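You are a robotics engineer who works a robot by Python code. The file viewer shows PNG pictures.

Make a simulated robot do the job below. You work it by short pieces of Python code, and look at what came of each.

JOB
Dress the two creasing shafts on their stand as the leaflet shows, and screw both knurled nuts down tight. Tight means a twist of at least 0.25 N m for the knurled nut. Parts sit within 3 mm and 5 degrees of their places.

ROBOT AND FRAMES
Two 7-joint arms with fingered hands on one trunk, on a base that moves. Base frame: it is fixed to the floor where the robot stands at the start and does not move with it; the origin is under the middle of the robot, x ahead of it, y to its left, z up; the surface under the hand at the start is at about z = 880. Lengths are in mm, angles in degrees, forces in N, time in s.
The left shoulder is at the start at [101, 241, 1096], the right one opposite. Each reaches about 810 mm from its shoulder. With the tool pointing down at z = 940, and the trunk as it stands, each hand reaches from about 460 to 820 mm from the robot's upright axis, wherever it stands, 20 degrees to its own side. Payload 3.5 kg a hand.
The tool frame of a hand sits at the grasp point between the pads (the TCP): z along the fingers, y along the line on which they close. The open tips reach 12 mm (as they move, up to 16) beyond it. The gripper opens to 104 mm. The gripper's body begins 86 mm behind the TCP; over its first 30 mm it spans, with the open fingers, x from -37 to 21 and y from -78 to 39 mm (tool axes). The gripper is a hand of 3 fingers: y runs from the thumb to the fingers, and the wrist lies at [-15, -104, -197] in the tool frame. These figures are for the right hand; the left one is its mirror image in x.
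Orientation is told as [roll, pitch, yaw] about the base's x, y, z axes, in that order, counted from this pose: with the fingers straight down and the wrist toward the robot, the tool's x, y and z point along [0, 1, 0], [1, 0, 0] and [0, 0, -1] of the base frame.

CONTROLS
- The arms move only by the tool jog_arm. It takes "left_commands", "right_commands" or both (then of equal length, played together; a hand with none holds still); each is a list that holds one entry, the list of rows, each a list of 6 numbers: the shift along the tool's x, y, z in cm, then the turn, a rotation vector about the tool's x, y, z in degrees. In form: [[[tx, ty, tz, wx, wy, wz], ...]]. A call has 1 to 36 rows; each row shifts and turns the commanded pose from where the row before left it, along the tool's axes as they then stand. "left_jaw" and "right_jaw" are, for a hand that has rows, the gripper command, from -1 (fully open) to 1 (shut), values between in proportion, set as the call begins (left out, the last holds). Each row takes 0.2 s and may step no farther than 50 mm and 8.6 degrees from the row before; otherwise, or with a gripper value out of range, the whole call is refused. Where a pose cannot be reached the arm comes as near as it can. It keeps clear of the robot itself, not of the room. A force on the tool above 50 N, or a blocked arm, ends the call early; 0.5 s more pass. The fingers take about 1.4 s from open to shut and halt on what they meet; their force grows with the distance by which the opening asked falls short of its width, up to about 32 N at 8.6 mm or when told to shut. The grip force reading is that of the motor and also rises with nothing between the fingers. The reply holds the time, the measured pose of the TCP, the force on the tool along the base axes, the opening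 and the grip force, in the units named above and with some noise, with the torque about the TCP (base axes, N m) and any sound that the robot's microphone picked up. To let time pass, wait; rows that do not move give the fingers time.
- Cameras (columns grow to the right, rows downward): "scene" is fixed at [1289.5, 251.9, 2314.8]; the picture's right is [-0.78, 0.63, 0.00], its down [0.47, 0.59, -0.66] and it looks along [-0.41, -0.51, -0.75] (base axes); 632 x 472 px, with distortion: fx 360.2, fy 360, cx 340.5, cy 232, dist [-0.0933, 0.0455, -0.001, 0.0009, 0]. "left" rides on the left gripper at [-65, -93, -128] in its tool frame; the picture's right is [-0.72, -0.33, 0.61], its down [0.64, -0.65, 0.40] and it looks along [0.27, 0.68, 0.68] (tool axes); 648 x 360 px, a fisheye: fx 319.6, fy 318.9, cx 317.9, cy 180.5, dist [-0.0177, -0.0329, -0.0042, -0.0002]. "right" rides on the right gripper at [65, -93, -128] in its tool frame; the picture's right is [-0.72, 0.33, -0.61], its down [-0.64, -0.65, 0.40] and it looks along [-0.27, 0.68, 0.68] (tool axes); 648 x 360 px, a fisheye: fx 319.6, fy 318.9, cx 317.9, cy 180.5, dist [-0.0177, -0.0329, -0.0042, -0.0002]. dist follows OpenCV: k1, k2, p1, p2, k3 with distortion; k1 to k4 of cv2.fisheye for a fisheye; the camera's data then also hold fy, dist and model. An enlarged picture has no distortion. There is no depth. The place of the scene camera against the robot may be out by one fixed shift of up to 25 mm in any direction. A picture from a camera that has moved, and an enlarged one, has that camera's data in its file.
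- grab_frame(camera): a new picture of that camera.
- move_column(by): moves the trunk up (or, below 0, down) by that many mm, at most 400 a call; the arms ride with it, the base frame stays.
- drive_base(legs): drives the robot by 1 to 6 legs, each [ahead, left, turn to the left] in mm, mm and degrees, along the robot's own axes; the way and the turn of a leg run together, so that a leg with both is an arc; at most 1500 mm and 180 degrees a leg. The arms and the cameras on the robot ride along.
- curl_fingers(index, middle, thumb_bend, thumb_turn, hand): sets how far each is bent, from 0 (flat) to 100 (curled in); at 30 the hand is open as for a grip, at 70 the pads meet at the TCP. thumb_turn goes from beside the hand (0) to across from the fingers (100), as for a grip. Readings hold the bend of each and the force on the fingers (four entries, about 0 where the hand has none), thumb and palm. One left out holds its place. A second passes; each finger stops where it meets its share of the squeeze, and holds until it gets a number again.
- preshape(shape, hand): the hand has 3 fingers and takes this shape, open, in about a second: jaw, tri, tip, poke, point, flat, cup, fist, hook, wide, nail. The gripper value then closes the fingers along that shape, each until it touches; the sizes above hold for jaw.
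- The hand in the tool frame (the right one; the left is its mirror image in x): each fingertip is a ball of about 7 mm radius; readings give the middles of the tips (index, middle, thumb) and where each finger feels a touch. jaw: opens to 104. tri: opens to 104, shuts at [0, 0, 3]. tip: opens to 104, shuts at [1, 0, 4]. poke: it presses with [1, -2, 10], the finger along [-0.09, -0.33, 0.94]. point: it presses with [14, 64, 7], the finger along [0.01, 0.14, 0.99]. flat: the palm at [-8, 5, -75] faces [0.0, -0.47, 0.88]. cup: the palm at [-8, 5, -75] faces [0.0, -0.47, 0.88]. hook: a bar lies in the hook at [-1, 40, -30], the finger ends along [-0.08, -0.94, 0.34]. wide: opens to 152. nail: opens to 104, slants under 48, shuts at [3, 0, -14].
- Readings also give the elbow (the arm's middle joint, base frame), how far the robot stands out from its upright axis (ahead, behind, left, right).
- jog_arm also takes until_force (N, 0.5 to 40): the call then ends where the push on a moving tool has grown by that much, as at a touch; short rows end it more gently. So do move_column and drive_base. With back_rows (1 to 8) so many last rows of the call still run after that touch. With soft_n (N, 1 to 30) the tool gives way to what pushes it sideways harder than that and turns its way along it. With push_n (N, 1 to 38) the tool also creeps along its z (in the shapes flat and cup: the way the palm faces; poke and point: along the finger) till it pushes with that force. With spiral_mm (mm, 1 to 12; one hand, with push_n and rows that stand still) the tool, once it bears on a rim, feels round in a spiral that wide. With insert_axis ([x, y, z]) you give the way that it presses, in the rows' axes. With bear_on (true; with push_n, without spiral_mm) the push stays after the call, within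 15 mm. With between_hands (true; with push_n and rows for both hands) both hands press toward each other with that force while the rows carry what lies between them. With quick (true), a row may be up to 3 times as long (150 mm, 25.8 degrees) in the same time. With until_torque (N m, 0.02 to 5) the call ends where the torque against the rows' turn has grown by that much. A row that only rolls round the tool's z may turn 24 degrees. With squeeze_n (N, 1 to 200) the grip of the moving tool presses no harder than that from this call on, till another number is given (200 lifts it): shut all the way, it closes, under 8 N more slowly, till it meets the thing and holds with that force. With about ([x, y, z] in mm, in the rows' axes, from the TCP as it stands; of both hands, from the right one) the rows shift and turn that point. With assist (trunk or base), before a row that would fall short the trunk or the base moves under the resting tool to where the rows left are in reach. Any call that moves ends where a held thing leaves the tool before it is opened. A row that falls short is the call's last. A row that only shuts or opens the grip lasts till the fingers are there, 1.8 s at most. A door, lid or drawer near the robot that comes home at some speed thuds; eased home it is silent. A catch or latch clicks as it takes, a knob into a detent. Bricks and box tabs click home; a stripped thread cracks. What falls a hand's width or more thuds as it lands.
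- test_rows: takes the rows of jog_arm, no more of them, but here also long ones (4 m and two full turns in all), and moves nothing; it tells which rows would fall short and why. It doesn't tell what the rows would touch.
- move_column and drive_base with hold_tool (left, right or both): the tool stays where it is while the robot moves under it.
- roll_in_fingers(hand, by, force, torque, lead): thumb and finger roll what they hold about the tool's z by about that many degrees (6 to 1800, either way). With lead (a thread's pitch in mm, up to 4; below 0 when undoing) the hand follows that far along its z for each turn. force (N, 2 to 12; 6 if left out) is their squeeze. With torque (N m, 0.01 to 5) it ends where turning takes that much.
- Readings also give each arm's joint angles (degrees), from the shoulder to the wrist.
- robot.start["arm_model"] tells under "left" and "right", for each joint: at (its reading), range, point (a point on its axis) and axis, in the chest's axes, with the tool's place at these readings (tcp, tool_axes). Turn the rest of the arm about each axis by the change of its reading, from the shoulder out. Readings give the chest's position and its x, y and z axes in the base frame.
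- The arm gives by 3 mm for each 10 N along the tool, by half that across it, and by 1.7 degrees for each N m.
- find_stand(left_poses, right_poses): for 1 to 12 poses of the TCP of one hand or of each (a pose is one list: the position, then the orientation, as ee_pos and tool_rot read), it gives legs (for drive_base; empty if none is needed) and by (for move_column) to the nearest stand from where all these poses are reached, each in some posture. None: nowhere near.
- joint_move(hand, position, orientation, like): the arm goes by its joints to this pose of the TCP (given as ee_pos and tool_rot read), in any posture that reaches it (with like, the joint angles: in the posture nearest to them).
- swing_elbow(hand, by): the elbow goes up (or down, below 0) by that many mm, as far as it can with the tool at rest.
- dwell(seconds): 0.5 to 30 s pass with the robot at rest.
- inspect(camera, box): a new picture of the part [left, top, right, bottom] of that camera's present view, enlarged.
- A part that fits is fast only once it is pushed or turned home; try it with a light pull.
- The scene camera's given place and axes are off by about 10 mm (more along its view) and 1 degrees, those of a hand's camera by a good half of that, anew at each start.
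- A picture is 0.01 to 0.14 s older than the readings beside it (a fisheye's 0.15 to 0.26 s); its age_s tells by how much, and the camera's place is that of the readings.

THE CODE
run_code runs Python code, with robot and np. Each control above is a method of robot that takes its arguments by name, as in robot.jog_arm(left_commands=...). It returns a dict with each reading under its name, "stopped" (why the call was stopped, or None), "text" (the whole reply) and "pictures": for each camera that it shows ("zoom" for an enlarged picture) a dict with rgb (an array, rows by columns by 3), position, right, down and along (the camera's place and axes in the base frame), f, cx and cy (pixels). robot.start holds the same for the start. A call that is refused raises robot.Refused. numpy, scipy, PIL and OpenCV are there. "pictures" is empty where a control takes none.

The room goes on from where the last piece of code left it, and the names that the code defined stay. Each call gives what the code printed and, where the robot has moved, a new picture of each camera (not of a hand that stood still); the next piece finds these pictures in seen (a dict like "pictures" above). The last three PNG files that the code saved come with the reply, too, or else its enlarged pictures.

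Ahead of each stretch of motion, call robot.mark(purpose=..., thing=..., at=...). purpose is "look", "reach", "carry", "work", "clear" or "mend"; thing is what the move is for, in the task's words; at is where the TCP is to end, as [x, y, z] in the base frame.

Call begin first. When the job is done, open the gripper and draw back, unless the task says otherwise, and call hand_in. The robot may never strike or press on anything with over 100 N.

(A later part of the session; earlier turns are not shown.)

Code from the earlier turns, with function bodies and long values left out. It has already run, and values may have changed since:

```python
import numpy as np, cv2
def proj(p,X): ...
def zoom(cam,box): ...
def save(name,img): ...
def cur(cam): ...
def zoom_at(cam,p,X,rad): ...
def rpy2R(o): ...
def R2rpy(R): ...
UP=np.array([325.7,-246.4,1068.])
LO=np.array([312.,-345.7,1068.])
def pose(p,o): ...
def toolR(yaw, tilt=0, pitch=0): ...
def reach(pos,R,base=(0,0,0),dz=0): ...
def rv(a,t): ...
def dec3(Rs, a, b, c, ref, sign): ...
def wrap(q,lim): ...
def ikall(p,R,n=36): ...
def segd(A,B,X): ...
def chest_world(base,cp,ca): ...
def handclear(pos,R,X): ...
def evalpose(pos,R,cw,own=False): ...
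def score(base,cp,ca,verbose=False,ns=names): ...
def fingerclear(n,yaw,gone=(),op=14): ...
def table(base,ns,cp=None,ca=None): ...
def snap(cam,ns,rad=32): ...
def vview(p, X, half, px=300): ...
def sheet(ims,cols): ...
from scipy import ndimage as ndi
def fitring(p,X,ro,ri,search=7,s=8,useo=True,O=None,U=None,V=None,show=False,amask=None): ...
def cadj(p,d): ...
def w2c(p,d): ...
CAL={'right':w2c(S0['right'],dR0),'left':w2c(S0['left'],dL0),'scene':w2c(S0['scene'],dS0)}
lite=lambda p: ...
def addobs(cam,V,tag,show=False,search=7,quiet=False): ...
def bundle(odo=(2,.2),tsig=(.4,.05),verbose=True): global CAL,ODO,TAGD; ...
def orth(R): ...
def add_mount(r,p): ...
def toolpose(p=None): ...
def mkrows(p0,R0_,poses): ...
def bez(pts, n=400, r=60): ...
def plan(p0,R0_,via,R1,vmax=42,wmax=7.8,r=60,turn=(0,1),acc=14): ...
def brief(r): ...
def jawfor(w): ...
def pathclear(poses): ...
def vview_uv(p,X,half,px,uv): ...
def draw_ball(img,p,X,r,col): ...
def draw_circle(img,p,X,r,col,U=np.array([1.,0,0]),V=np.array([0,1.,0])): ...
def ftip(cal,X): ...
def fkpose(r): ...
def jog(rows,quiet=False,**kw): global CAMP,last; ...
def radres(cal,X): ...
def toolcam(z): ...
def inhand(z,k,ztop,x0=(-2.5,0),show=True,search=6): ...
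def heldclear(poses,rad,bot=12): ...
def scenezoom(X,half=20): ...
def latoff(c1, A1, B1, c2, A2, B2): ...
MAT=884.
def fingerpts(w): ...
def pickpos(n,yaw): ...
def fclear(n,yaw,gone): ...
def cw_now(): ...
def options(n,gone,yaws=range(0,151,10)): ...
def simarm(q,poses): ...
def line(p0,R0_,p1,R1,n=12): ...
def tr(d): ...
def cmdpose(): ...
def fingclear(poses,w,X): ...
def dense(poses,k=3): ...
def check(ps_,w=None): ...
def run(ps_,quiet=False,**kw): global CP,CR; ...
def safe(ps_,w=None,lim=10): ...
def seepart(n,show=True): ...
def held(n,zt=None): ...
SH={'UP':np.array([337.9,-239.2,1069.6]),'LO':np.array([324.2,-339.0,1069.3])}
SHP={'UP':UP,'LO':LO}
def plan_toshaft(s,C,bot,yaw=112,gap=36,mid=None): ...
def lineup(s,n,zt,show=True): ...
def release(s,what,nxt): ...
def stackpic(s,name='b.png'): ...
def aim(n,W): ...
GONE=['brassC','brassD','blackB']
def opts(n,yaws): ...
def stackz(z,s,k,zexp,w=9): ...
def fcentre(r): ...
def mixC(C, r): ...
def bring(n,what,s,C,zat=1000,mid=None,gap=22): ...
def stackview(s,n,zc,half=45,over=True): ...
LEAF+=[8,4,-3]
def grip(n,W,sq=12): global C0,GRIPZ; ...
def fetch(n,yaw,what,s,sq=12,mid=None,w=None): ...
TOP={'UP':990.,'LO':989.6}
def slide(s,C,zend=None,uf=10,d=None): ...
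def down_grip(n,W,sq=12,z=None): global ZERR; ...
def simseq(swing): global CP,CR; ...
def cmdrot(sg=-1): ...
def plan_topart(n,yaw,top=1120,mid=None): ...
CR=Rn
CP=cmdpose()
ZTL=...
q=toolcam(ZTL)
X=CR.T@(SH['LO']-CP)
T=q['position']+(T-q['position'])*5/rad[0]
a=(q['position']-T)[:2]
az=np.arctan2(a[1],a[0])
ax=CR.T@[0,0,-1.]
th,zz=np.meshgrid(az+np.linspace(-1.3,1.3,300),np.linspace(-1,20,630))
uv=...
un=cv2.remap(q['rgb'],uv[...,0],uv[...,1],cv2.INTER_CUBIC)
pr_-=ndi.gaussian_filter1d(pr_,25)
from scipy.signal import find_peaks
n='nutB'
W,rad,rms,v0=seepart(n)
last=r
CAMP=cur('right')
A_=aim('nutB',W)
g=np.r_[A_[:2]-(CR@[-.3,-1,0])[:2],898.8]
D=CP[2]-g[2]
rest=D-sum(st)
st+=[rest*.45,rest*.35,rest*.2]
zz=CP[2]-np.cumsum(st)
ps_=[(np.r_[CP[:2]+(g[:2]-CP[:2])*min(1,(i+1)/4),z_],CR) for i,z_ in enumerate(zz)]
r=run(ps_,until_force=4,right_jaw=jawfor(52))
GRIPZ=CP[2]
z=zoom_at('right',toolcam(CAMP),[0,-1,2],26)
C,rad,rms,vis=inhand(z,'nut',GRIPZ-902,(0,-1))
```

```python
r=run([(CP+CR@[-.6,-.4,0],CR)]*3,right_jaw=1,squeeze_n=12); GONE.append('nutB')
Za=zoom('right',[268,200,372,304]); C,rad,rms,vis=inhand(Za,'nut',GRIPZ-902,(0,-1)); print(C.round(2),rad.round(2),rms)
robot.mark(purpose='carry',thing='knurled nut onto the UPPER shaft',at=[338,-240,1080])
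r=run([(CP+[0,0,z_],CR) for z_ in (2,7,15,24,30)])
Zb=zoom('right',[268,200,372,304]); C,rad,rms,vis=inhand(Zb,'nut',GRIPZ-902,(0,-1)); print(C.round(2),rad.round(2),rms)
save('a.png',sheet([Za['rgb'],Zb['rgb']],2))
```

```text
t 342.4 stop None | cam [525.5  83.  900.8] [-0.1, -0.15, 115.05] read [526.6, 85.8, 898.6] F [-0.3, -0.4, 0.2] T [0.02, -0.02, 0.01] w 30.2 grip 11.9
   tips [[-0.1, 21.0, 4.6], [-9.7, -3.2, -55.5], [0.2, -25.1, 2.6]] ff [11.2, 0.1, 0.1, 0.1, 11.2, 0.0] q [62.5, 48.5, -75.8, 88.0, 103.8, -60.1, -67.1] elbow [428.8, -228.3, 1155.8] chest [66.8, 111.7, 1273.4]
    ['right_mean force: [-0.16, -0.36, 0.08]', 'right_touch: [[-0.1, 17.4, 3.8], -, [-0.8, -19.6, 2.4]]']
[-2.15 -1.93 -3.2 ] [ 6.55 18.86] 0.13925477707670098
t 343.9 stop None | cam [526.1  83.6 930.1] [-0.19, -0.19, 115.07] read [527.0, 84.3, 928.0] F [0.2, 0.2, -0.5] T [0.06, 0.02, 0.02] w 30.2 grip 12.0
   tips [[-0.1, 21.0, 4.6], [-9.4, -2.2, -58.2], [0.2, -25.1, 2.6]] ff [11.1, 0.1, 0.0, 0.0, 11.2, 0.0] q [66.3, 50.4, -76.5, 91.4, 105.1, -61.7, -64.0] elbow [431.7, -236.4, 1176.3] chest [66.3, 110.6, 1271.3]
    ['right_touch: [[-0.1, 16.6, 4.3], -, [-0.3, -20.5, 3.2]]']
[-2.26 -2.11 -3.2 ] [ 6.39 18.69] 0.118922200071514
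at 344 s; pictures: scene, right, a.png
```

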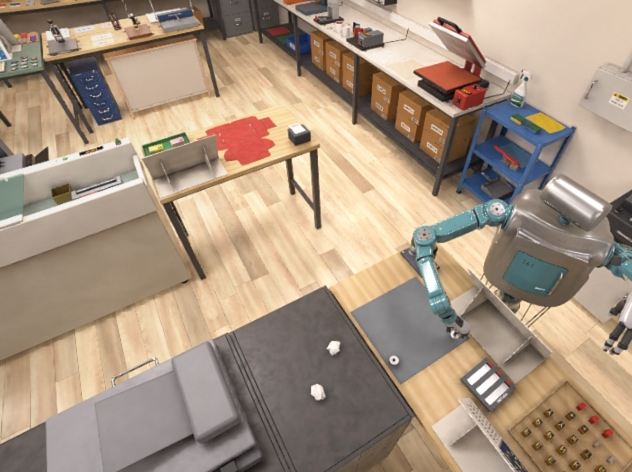

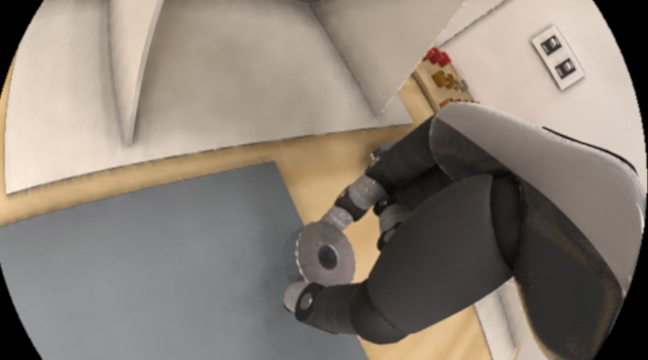

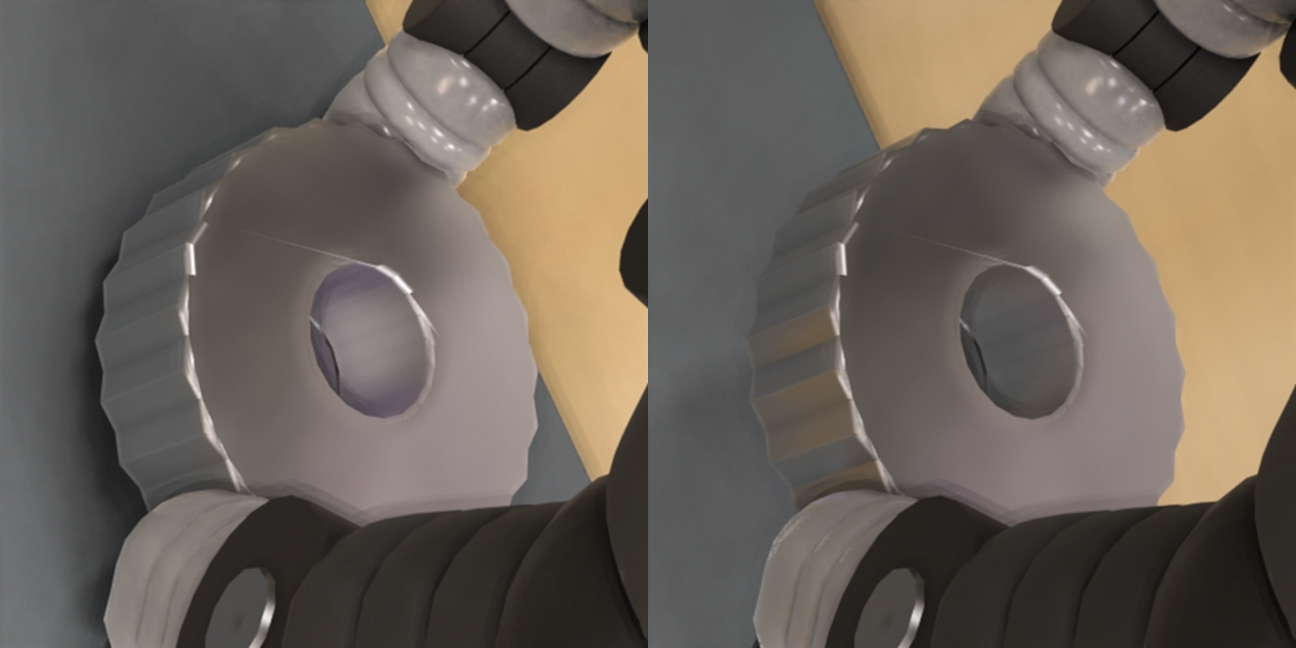

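```python
C=np.array([-1.7,-1.8,0]); R1=toolR(115); bot=GRIPZ-MAT
h=SH['UP']-R1@C; h[2]=SH['UP'][2]+bot+20; top=h[2]+14
ps_=plan(CP,CR,[CP+[0,-15,55],np.array([490,-90,1062.]),np.r_[420,-190,top],np.r_[h[:2],top],h],R1,r=[45,70,70,24],vmax=34,acc=10)
ps_+=[(h-[0,0,d],R1) for d in (4,8,11,13.5,15)]
print(heldclear(dense(ps_[:-5]),19,15)); safe(ps_)
r=run(ps_); assert not r['stopped']; print(CP,cmdpose())
Zc=zoom('right',[255,195,375,315]); C1,rad,rms,vis=inhand(Zc,'nut',GRIPZ-902,(0,-1)); print(C1.round(2),rad.round(2),rms)
zs_=scenezoom(UP+[0,0,5],10); save('a.png',sheet([Zc['rgb'],zs_['rgb']],2))
```

```text
17.59166625630951
{'n': 22, 'arm_leaf': 106, 'arm_shaft': 75, 'ikerr': 0, 'jm': 18, 'hand_leaf': 67, 'fing_shaft': 6} [ 127. -400. 1324.] every row is in reach
t 348.8 stop None | cam [ 335.8 -239.5 1088.9] [-0.02, -0.3, 115.06] read [337.1, -238.9, 1086.6] F [-1.0, -0.4, -1.0] T [0.03, 0.03, -0.02] w 30.1 grip 12.4
   tips [[-0.1, 21.0, 4.6], [-9.4, -2.2, -58.2], [0.2, -25.1, 2.6]] ff [11.0, 0.1, 0.0, 0.1, 10.9, 0.1] q [76.4, 127.8, -78.6, 126.3, 134.3, -85.2, -99.0] elbow [122.2, -397.5, 1323.6] chest [67.3, 111.1, 1269.5]
    ['right_touch: [[0.2, 17.8, 4.2], -, [0.0, -20.7, 2.7]]']
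[ 336.49856389 -239.08709703 1087.2       ] [ 336.30147842 -238.23476677 1087.33333333]
[-2.24 -2.28 -3.2 ] [ 6.31 18.74] 0.12798450918572657
at 349 s; pictures: scene, right, a.png
```

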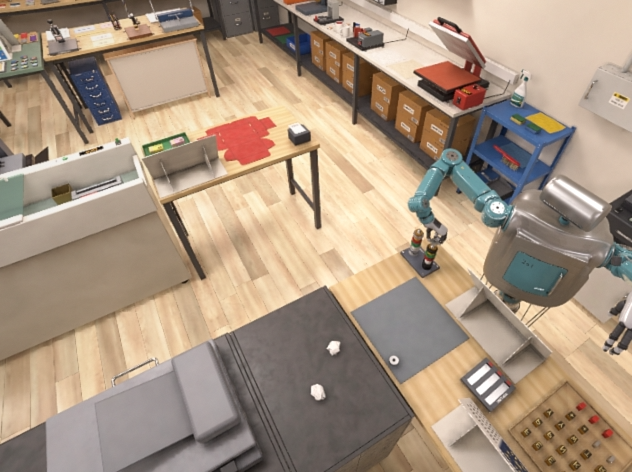

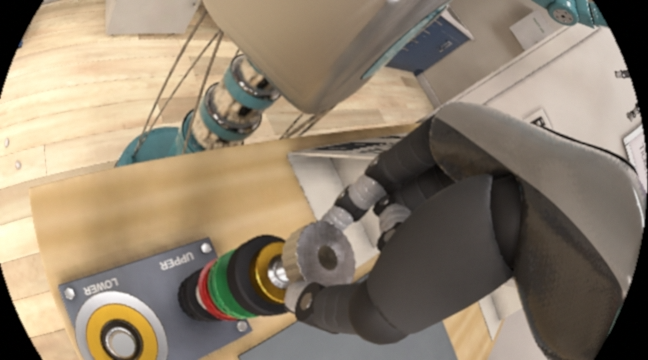

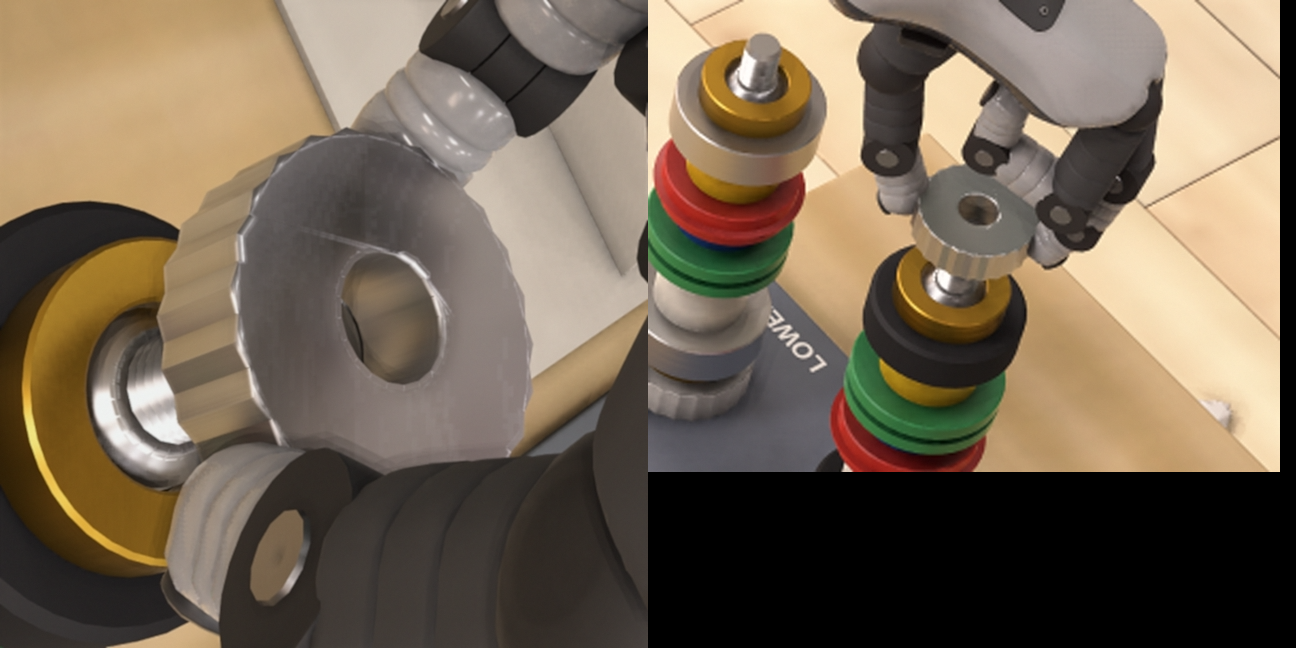

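```python
TIPS={'UP':np.array([335.7,-243.15,1069.61])}
TIPS['LO']=fitring(cadj(zs_,CAL['scene']),LO,5,5,search=1.5,useo=False)[0]; print(TIPS)
def nutline(s):
    Zc=zoom('right',[245,195,375,325]); q=toolcam(Zc); zt=GRIPZ-902
    C1,rad,rms,v0=inhand(Zc,'nut',zt,(0,-1)); X=CR.T@(np.r_[SH[s][:2],TOP[s]]-CP)
    am=lambda th:np.cos(th+.9)>-.1
    B,radb,rmsb,v1=fitring(q,X,18,10.5,search=4,show=True,amask=am); print('nut',C1.round(2),rad.round(2),'washer',B.round(2),radb.round(2),round(rmsb,2))
    zs_=scenezoom(SHP[s]+[0,0,5],10); qs=cadj(zs_,CAL['scene']); Xr=CP+CR@C1+(SHP[s]-SH[s])
    Cs,rad,rms,v2=fitring(qs,Xr,18.7,6.4,search=4,show=True)
    d2,b=latoff(qs['position'],Cs,TIPS[s],CP+CR@q['position'],CP+CR@C1,CP+CR@B)
    print('direct hand',(CR@(B-C1))[:2].round(2),'direct scene',(TIPS[s]-Cs)[:2].round(2),rad.round(2),'across both',d2.round(2),b)
    save('a.png',sheet([cv2.resize(i,(450,450)) for i in (v0,v1,v2)],3)); return d2,C1
d2,C1=nutline('UP')
```

```text
{'UP': array([ 335.7 , -243.15, 1069.61]), 'LO': array([ 321.87855368, -343.04830654, 1068.97322471])}
nut [-2.24 -2.29 -3.2 ] [ 6.31 18.69] washer [-1.4  -2.13 37.2 ] [10.26 18.18] 0.12
direct hand [-0.83 -0.21] direct scene [-3.27 -1.83] [ 6.22 18.43] across both [-0.92 -0.55] [0.04 0.75]
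at 349 s; pictures: a.png
```

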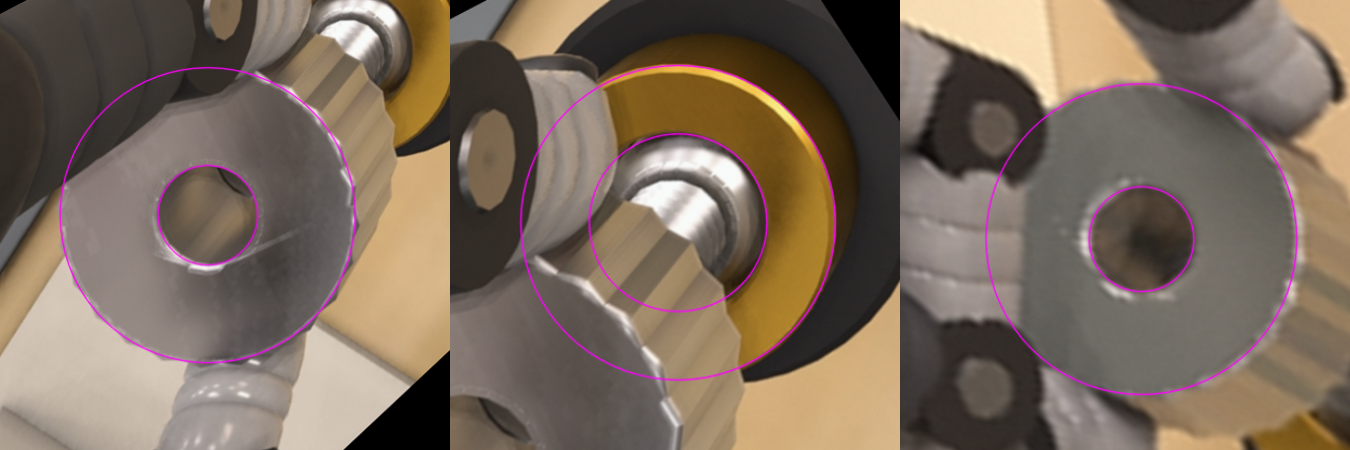

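```python
d=np.array([-.9,-.5,0]); zz=np.cumsum([.5,1,1.5,1.5]+[1]*14)
ps_=[(CP+d*min(1,(i+1)/2)-[0,0,z_],CR) for i,z_ in enumerate(zz)]
r=run(ps_,until_force=4); print(CP,'nut bottom below tip',SH['UP'][2]-(CP[2]-bot))
Zc=zoom('right',[255,195,375,315]); C1,rad,rms,vis=inhand(Zc,'nut',GRIPZ-902,(0,-1)); print(C1.round(2),rad.round(2),rms)
zs_=scenezoom(UP+[0,0,5],10); save('a.png',sheet([Zc['rgb'],zs_['rgb']],2))
```

```text
t 352.8 stop stopped in row 17 (right hand): the force on the tool changed by as much as was asked; the commanded pose now lies on the row's line, as far along as the tool got | cam [ 333.8 -240.2 1074.4] [-0.17, -0.17, 115.06] read [335.5, -239.8, 1072.8] F [0.8, 0.1, 0.3] T [-0.01, 0.03, -0.04] w 29.8 grip 11.9
   tips [[-0.1, 21.0, 4.6], [-9.4, -2.2, -58.2], [0.2, -25.1, 2.6]] ff [11.4, 0.1, 0.1, 0.0, 11.5, 0.0] q [76.1, 127.6, -81.6, 126.5, 132.6, -83.0, -100.5] elbow [129.3, -399.8, 1324.3] chest [67.3, 111.1, 1269.5]
    ['right_touch: [[-0.1, 17.3, 4.3], -, [-0.2, -20.2, 3.0]]', "stopped in row 17 (right hand): the force on the tool changed by as much as was asked; the commanded pose now lies on the row's line, as far along as the tool got"]
[ 335.52370064 -238.79032232 1073.        ] nut bottom below tip 9.200000000000045
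[-2.34 -2.09 -3.2 ] [ 6.4  19.02] 0.1426591572319733
at 353 s; pictures: scene, right, a.png
```

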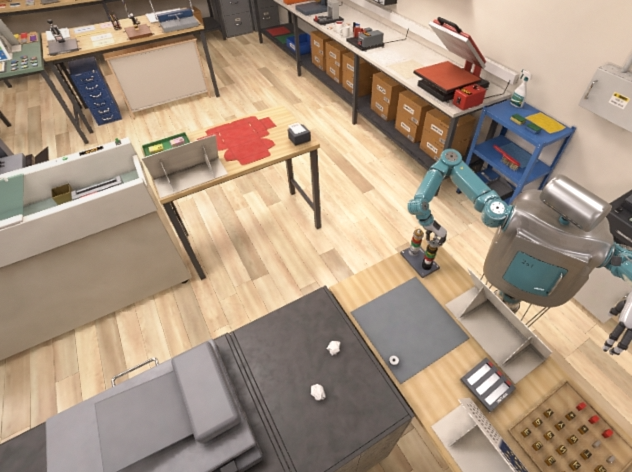

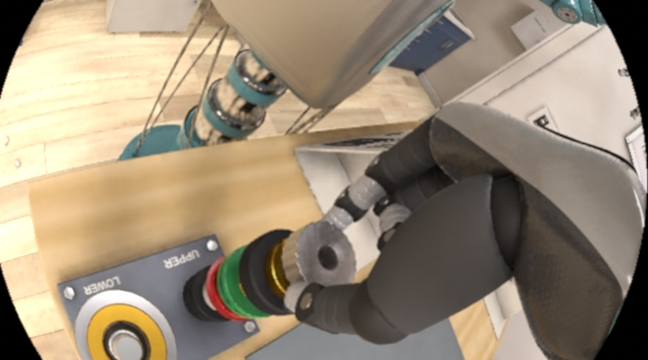

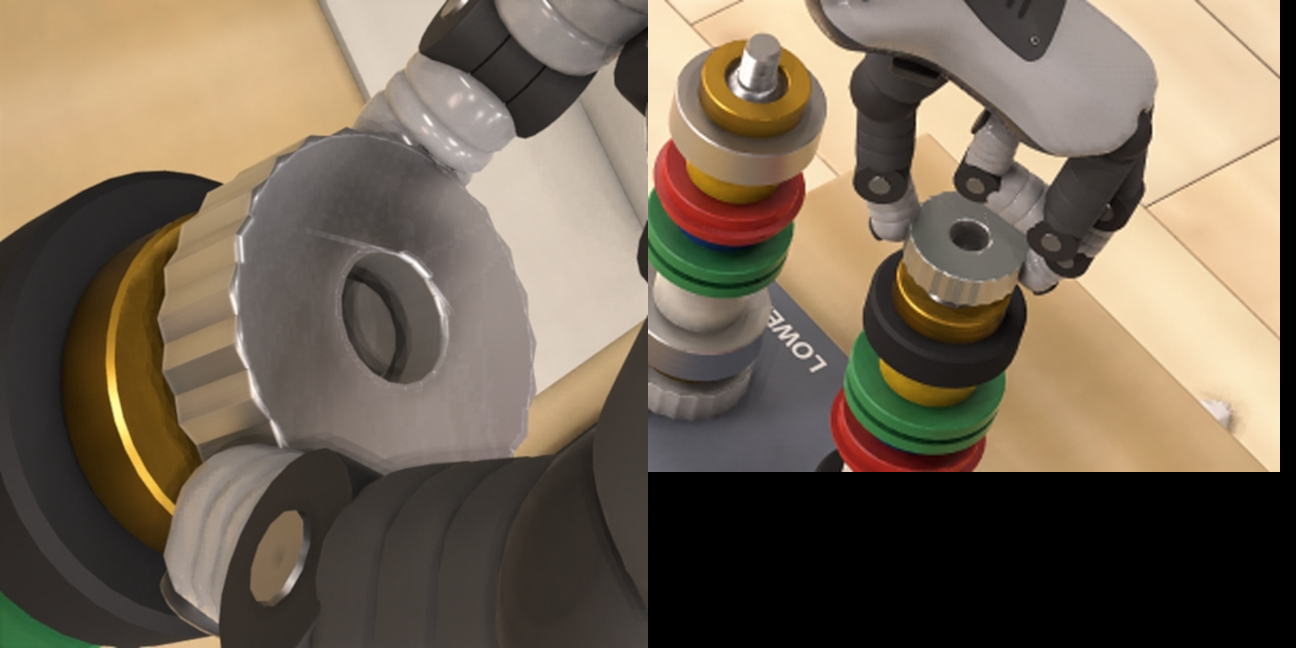

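```python
def nutz(s,zexp,w=6):
    zs_=scenezoom(SHP[s],10); qs=cadj(zs_,CAL['scene']); X=np.r_[TIPS[s][:2],zexp]
    Cs,rad,rms,v=fitring(qs,X,18.6,6.3,search=w,show=True); d=(qs['position']-X); u=d[:2]/np.linalg.norm(d[:2])
    off=(Cs-X)[:2]; zz=zexp-(off@u)*d[2]/np.linalg.norm(d[:2])
    print(s,'nut top z',round(zz,2),'across',round(float(u[0]*off[1]-u[1]*off[0]),2),rad.round(2),round(rms,2)); return zz,zs_,v
def roll(**kw):
    global last,CAMP,CP
    r=robot.roll_in_fingers(hand='right',**kw); last=r; CAMP=cur('right')
    print([l for l in r['text'].split('\n') if not l.startswith(('left_','trunk','robot x','stands','chest','right_shape','right_bend'))]); print('cam',toolpose(CAMP)[0].round(1),R2rpy(toolpose(CAMP)[1]).round(1)); return r
z0,_,v0=nutz('UP',1075)
robot.mark(purpose='work',thing='knurled nut on the UPPER shaft: screw it down',at=[336,-239,1065])
r=roll(by=360,lead=1.75,torque=0.12)
z1,zs_,v1=nutz('UP',1074); Zc=zoom('right',[255,195,375,315]); save('a.png',sheet([Zc['rgb'],zs_['rgb']],2)); save('b.png',sheet([v0,v1],2))
```

```text
UP nut top z 1075.44 across -0.1 [ 6.13 18.3 ] 0.15
['time_s: 375.2', 'right_ee_pos: [336.0, -239.3, 1071.9]', 'right_tool_rot: [0.0, -0.2, 115.2]', 'right_ft_force: [-0.5, -0.6, -0.2]', 'right_wrist_torque: [0.0, 0.0, -0.03]', 'right_width: 38.2', 'right_finger_force: 0.1', 'right_finger forces: [0.0, 0.0, 0.0, 0.0, 0.0, 0.0]', 'right_fingertips: [[5.7, 25.0, 4.0], [-8.6, -2.6, -50.9], [-7.2, -28.3, 3.2]]', 'right_joint angles: [76.1, 127.4, -81.8, 126.5, 132.5, -82.7, -100.5]', 'right_elbow: [130.4, -397.4, 1325.6]', 'fingers rolled: 359.0', 'strokes: 11']
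cam [ 334.3 -238.7 1072.1] [ -0.1  -0.3 115.1]
UP nut top z 1073.31 across -0.09 [ 6.19 18.22] 0.13
at 375 s; pictures: scene, right, a.png, b.png
```

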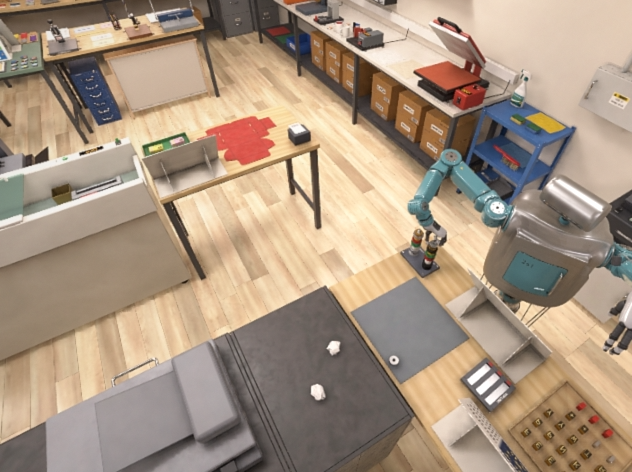

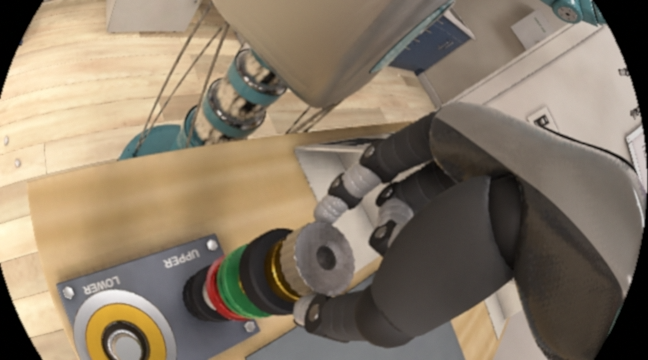

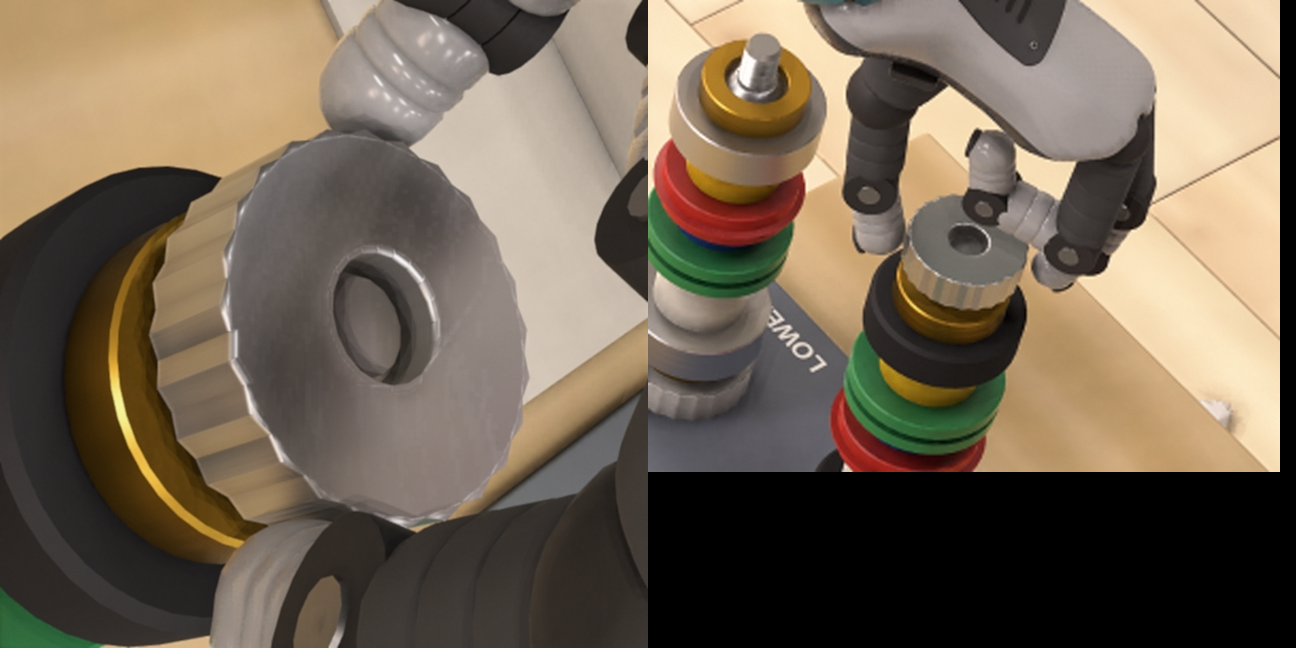

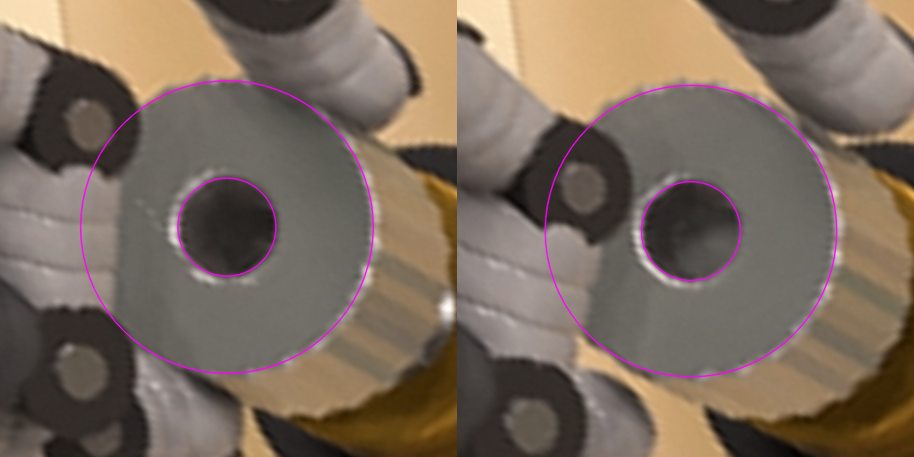

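```python
r=roll(by=1400,lead=1.75,torque=0.4)
z1,zs_,v1=nutz('UP',1070); Zc=zoom('right',[255,195,375,315]); save('a.png',sheet([Zc['rgb'],zs_['rgb']],2))
```

```text
['time_s: 451.6', 'right_ee_pos: [346.1, -241.2, 1065.7]', 'right_tool_rot: [0.0, -0.2, 85.2]', 'right_ft_force: [-0.5, 0.4, -0.4]', 'right_mean force: [2.95, -0.81, -0.47]', 'right_wrist_torque: [-0.01, -0.03, 0.01]', 'right_width: 40.1', 'right_finger_force: 0.1', 'right_finger forces: [0.0, 0.0, 0.0, 0.0, 0.0, 0.0]', 'right_fingertips: [[-0.2, 28.4, 3.9], [-8.4, -4.5, -47.9], [-0.8, -29.4, 3.3]]', 'right_joint angles: [72.0, 136.8, -84.6, 129.4, 135.8, -64.0, -86.6]', 'right_elbow: [88.9, -382.5, 1347.2]', 'fingers rolled: 949.0', 'strokes: 24']
cam [ 346.4 -241.6 1068. ] [-0.1 -0.2 85.2]
UP nut top z 1070.13 across -2.7 [ 6.24 18.62] 0.25
at 452 s; pictures: scene, right, a.png
```

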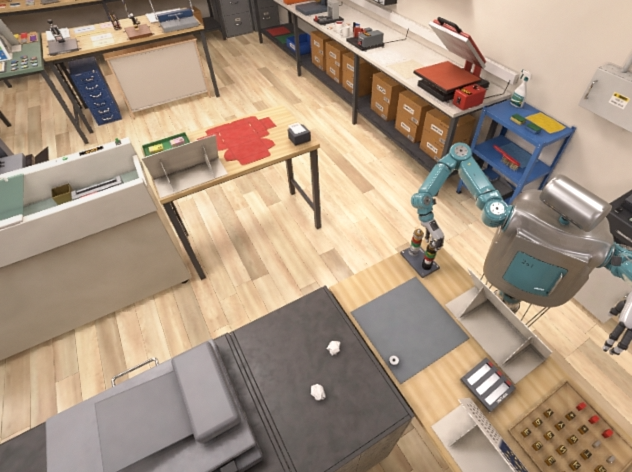

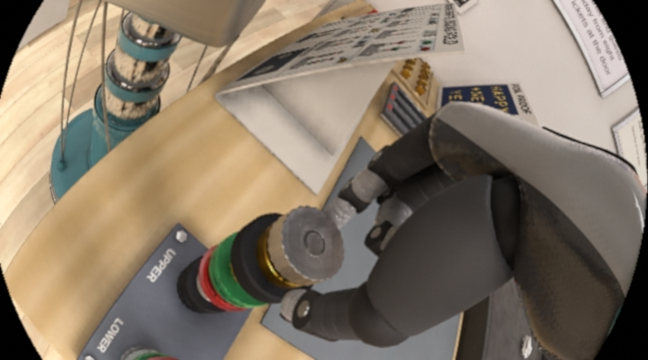

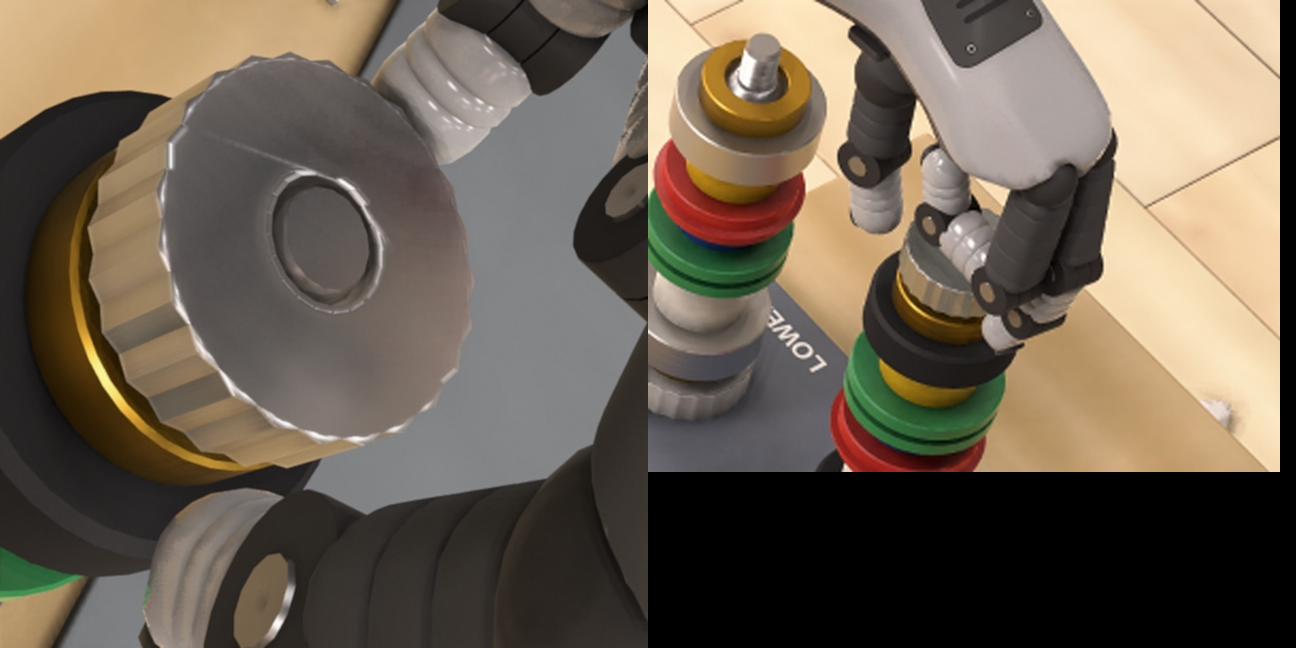

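```python
print(r['stopped']); print(r['text'][-900:]); print([k for k in r if not k.startswith(('left','right'))])
CR=toolR(85.1); Rn=cmdrot(-1); print(R2rpy(Rn).round(2)); CR=Rn; CP=cmdpose(); print(CP)
Zc=zoom('right',[245,190,365,310]); q=toolcam(Zc)
C1,rad,rms,v0=fitring(q,[7,2,-3],18.8,6.3,search=7,show=True); print(C1.round(2),rad.round(2),rms, 'expected axis in tool',(CR.T@(SH['UP']-CP)).round(1))
Zd=zoom('right',[255,225,315,295]); save('a.png',sheet([Zd['rgb'],v0],2))
save('b.png',sheet([stackview('UP',9,1050,32,False),stackview('LO',9,1050,32,False)],2))
```

```text
None
oint angles: [120.9, 12.0, -49.5, 58.9, 58.8, -115.1, 35.9]
left_elbow: [221.0, 475.5, 1416.4]
right_ee_pos: [346.1, -241.2, 1065.7]
right_tool_rot: [0.0, -0.2, 85.2]
right_ft_force: [-0.5, 0.4, -0.4]
right_mean force: [2.95, -0.81, -0.47]
right_wrist_torque: [-0.01, -0.03, 0.01]
right_width: 40.1
right_finger_force: 0.1
right_shape: tip
right_bend: [53.0, 93.0, 55.0, 100.0]
right_finger forces: [0.0, 0.0, 0.0, 0.0, 0.0, 0.0]
right_fingertips: [[-0.2, 28.4, 3.9], [-8.4, -4.5, -47.9], [-0.8, -29.4, 3.3]]
right_joint angles: [72.0, 136.8, -84.6, 129.4, 135.8, -64.0, -86.6]
right_elbow: [88.9, -382.5, 1347.2]
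trunk travel left (down, up): [-364.0, 390.0]
robot x, y, heading: [36.9, 98.9, 21.8]
stands out: [606.0, 240.0, 360.0, 591.0]
chest position: [67.3, 111.1, 1269.5]
chest axes: [[0.926, 0.3685, -0.0818], [-0.3697, 0.9292, 0.0], [0.076, 0.0302, 0.9966]]
fingers rolled: 949.0
strokes: 24
['stopped', 'text', 'time_s', 'trunk travel left (down, up)', 'robot x, y, heading', 'stands out', 'chest position', 'chest axes', 'fingers rolled', 'strokes', 'pictures']
[-0.18 -0.01 85.29]
[ 345.81792218 -241.05303451 1066.42515042]
[ 7.66  0.04 -3.  ] [ 6.45 18.69] 0.13482885991660787 expected axis in tool [ 7.1  0.5 -1. ]
at 452 s; pictures: scene, a.png, b.png
```

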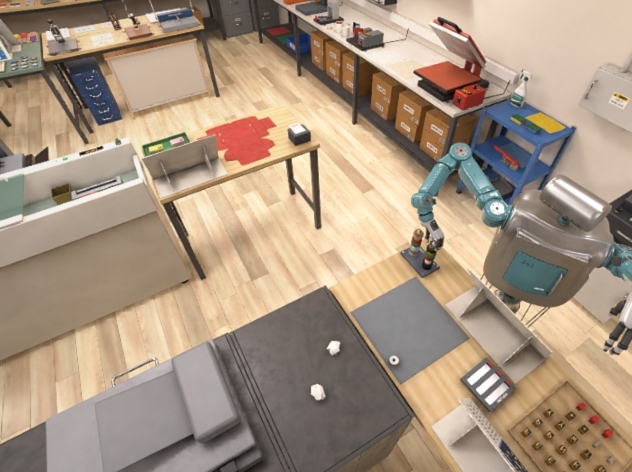

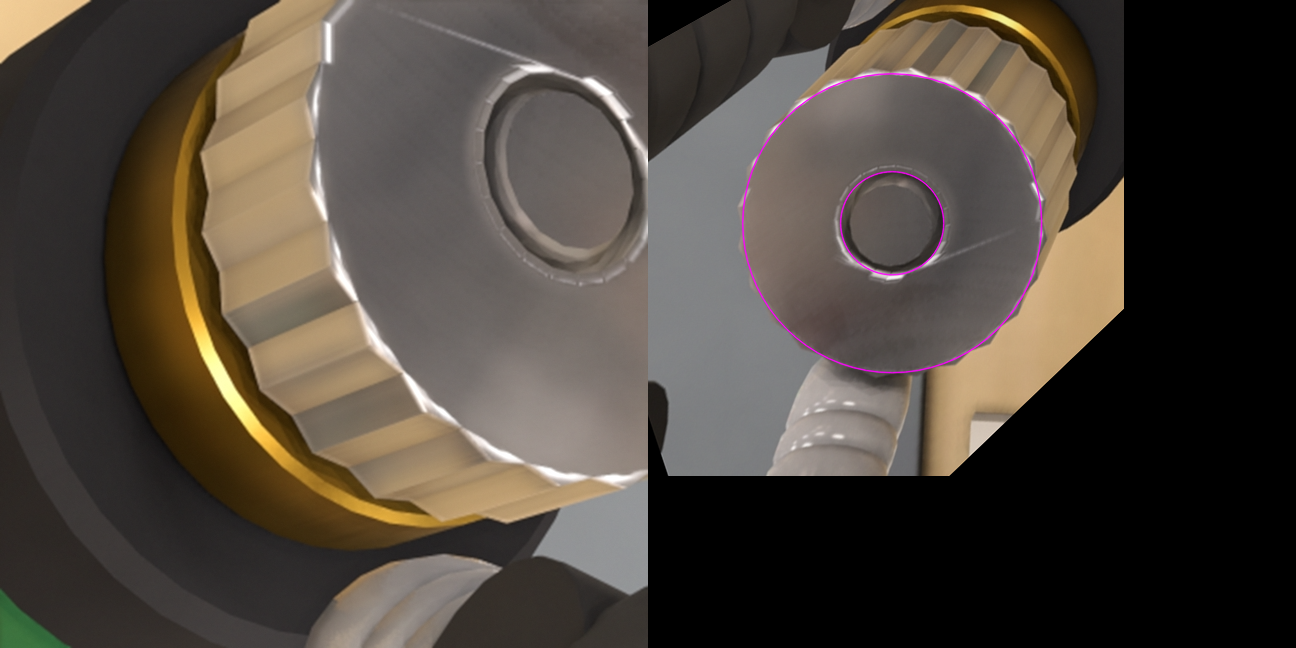

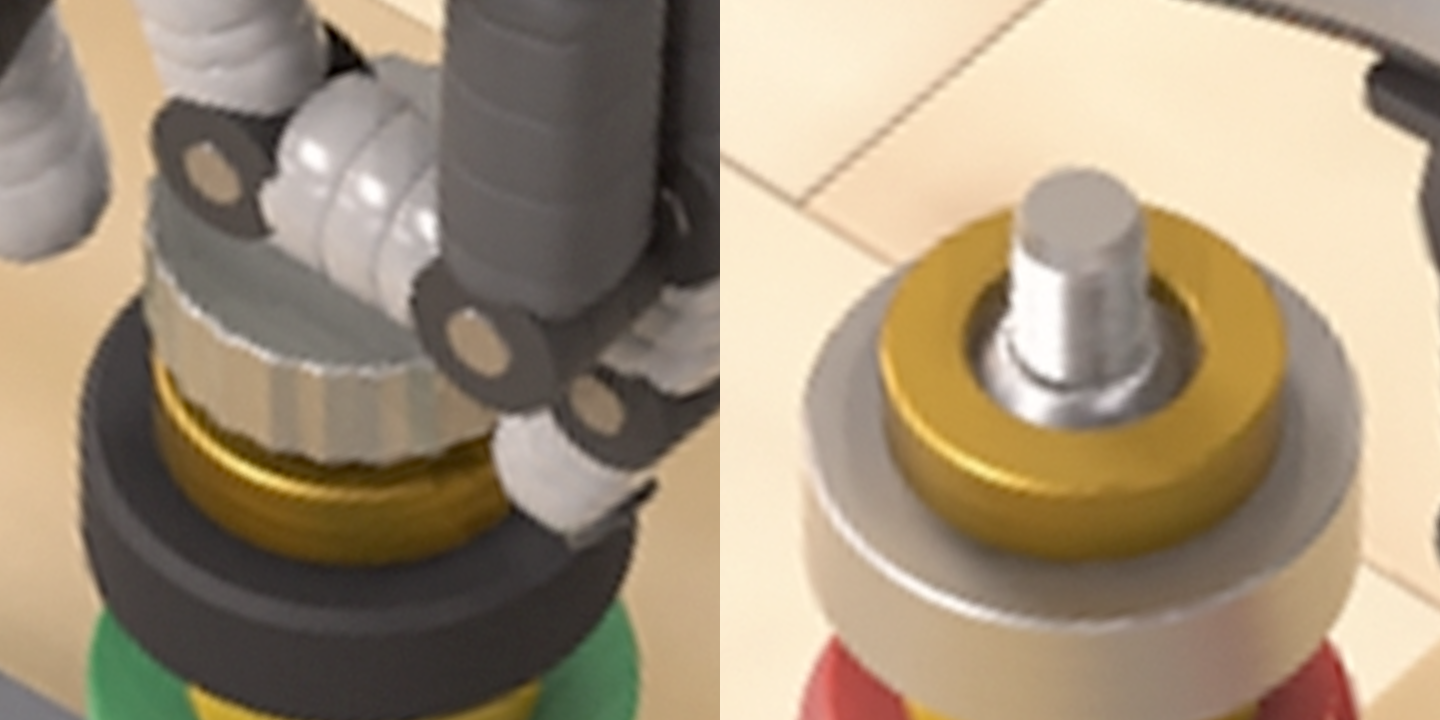

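```python
AXW=(CP+CR@[7.6,.1,0]); print(AXW,SH['UP'])
R1=toolR(118); g=np.r_[(AXW-R1@[-.4,-1.3,0])[:2],1065.8]
# sideways first, then the turn, so that the open tips stay off the nut
pm=np.r_[(AXW-CR@[-.4,-1.3,0])[:2],1065.8]; ps_=[(CP+(pm-CP)*.25,CR),(CP+(pm-CP)*.7,CR)]
for y in (88,94,101,108,114,118): R_=toolR(y); ps_.append((np.r_[(AXW-R_@[-.4,-1.3,0])[:2],1065.8],R_))
check(ps_,52)
robot.mark(purpose='work',thing='knurled nut on the UPPER shaft: tighten it',at=g.round().tolist())
r=run(ps_,right_jaw=jawfor(52))
Zc=zoom('right',[255,195,375,315]); C1,rad,rms,v0=fitring(toolcam(Zc),[0,-1,-2],18.8,6.3,search=5,show=True); print(C1.round(2),rad.round(2),rms); save('a.png',sheet([Zc['rgb'],v0],2))
```

```text
[ 338.25180683 -240.32960414 1066.40176202] [ 338.8 -240.  1067.4]
{'n': 8, 'arm_leaf': 190, 'arm_shaft': 138, 'ikerr': 0, 'jm': 9, 'hand_leaf': 143, 'fing_shaft': 12} [ 139. -399. 1333.] every row is in reach
t 453.6 stop None | cam [ 336.8 -239.4 1067.3] [-0.21, -0.18, 117.96] read [339.0, -239.8, 1067.0] F [-0.2, 0.1, 0.0] T [-0.01, 0.0, 0.01] w 50.2 grip 0.1
   tips [[-0.1, 33.2, 3.6], [-8.4, -4.5, -47.9], [-0.4, -33.9, 2.6]] ff [0.1, 0.1, 0.0, 0.0, 0.0, 0.0] q [72.0, 126.3, -80.5, 126.1, 132.8, -81.5, -104.1] elbow [137.3, -397.6, 1331.7] chest [67.4, 111.1, 1269.5]
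[-1.69  0.51 -2.  ] [ 6.53 19.34] 0.12894158716797222
at 454 s; pictures: scene, right, a.png
```

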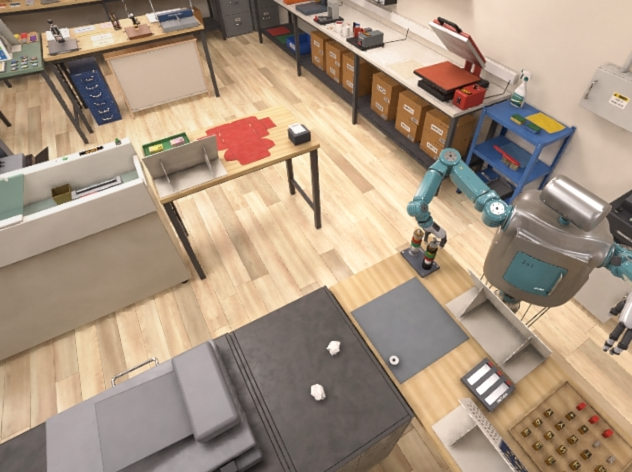

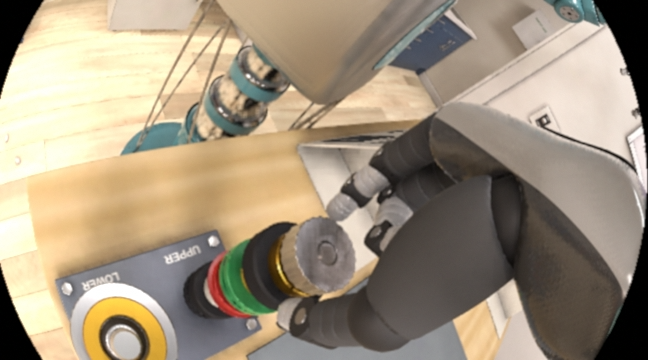

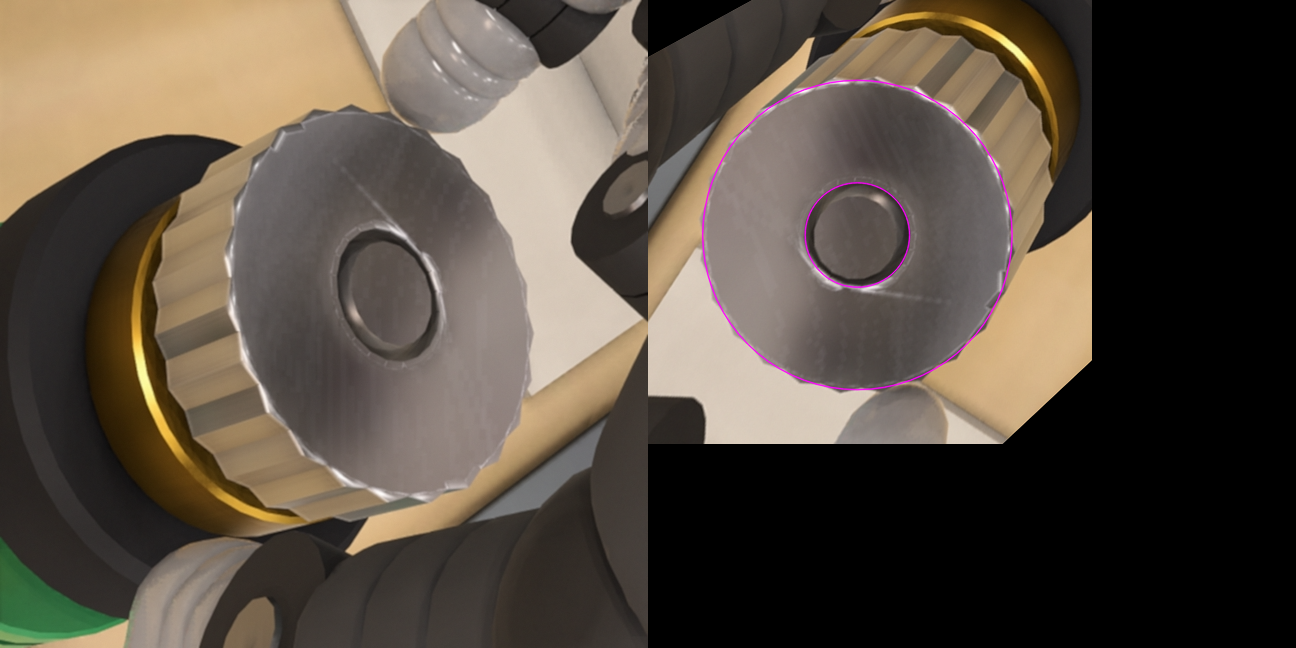

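```python
Z0=zoom('right',[245,195,375,325]); save('a.png',Z0['rgb'])
```

```text
at 454 s; pictures: a.png
```

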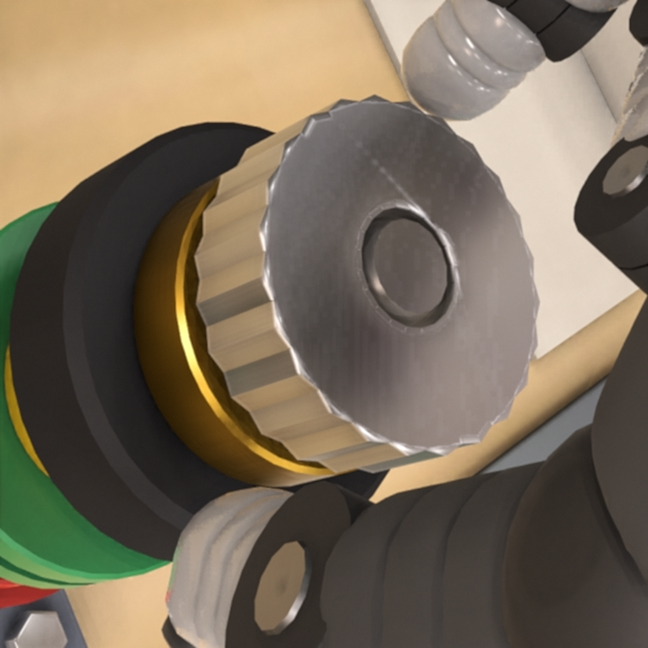

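```python
robot.mark(purpose='work',thing='knurled nut on the UPPER shaft: tighten',at=[337,-239,1066])
r=run([(CP,CR)],right_jaw=1.0,squeeze_n=32)
d=robot.dwell(seconds=0.5); print(d['right_ft_force'],d['right_wrist_torque'],d['right_width'],d['right_finger_force'],d['right_finger forces'],d['right_fingertips'])
Z1=zoom('right',[245,195,375,325]); save('a.png',Z1['rgb'])
```

```text
t 455.1 stop None | cam [ 336.9 -240.1 1066.5] [-0.15, -0.05, 117.71] read [339.5, -239.9, 1066.8] F [1.6, -1.6, -0.4] T [0.02, 0.03, -0.03] w 25.9 grip 31.5
   tips [[-0.5, 22.8, 3.4], [-9.1, -3.0, -53.1], [0.8, -23.4, 3.2]] ff [29.2, 0.0, 0.0, 0.1, 30.9, 0.1] q [72.0, 126.3, -80.6, 126.0, 132.8, -81.3, -104.0] elbow [137.3, -397.6, 1331.7] chest [67.5, 110.9, 1269.5]
    ['right_mean force: [0.53, -0.07, 0.25]', 'right_touch: [[0.2, 17.9, 4.4], -, [0.0, -18.9, 2.5]]']
[1.2, -1.1, 0.1] [0.02, 0.0, -0.03] 25.0 32.5 [29.4, 0.0, 0.0, 0.1, 31.2, 0.0] [[-0.7, 22.6, 4.3], [-9.0, -3.1, -56.3], [0.1, -22.9, 3.4]]
at 456 s; pictures: scene, right, a.png
```

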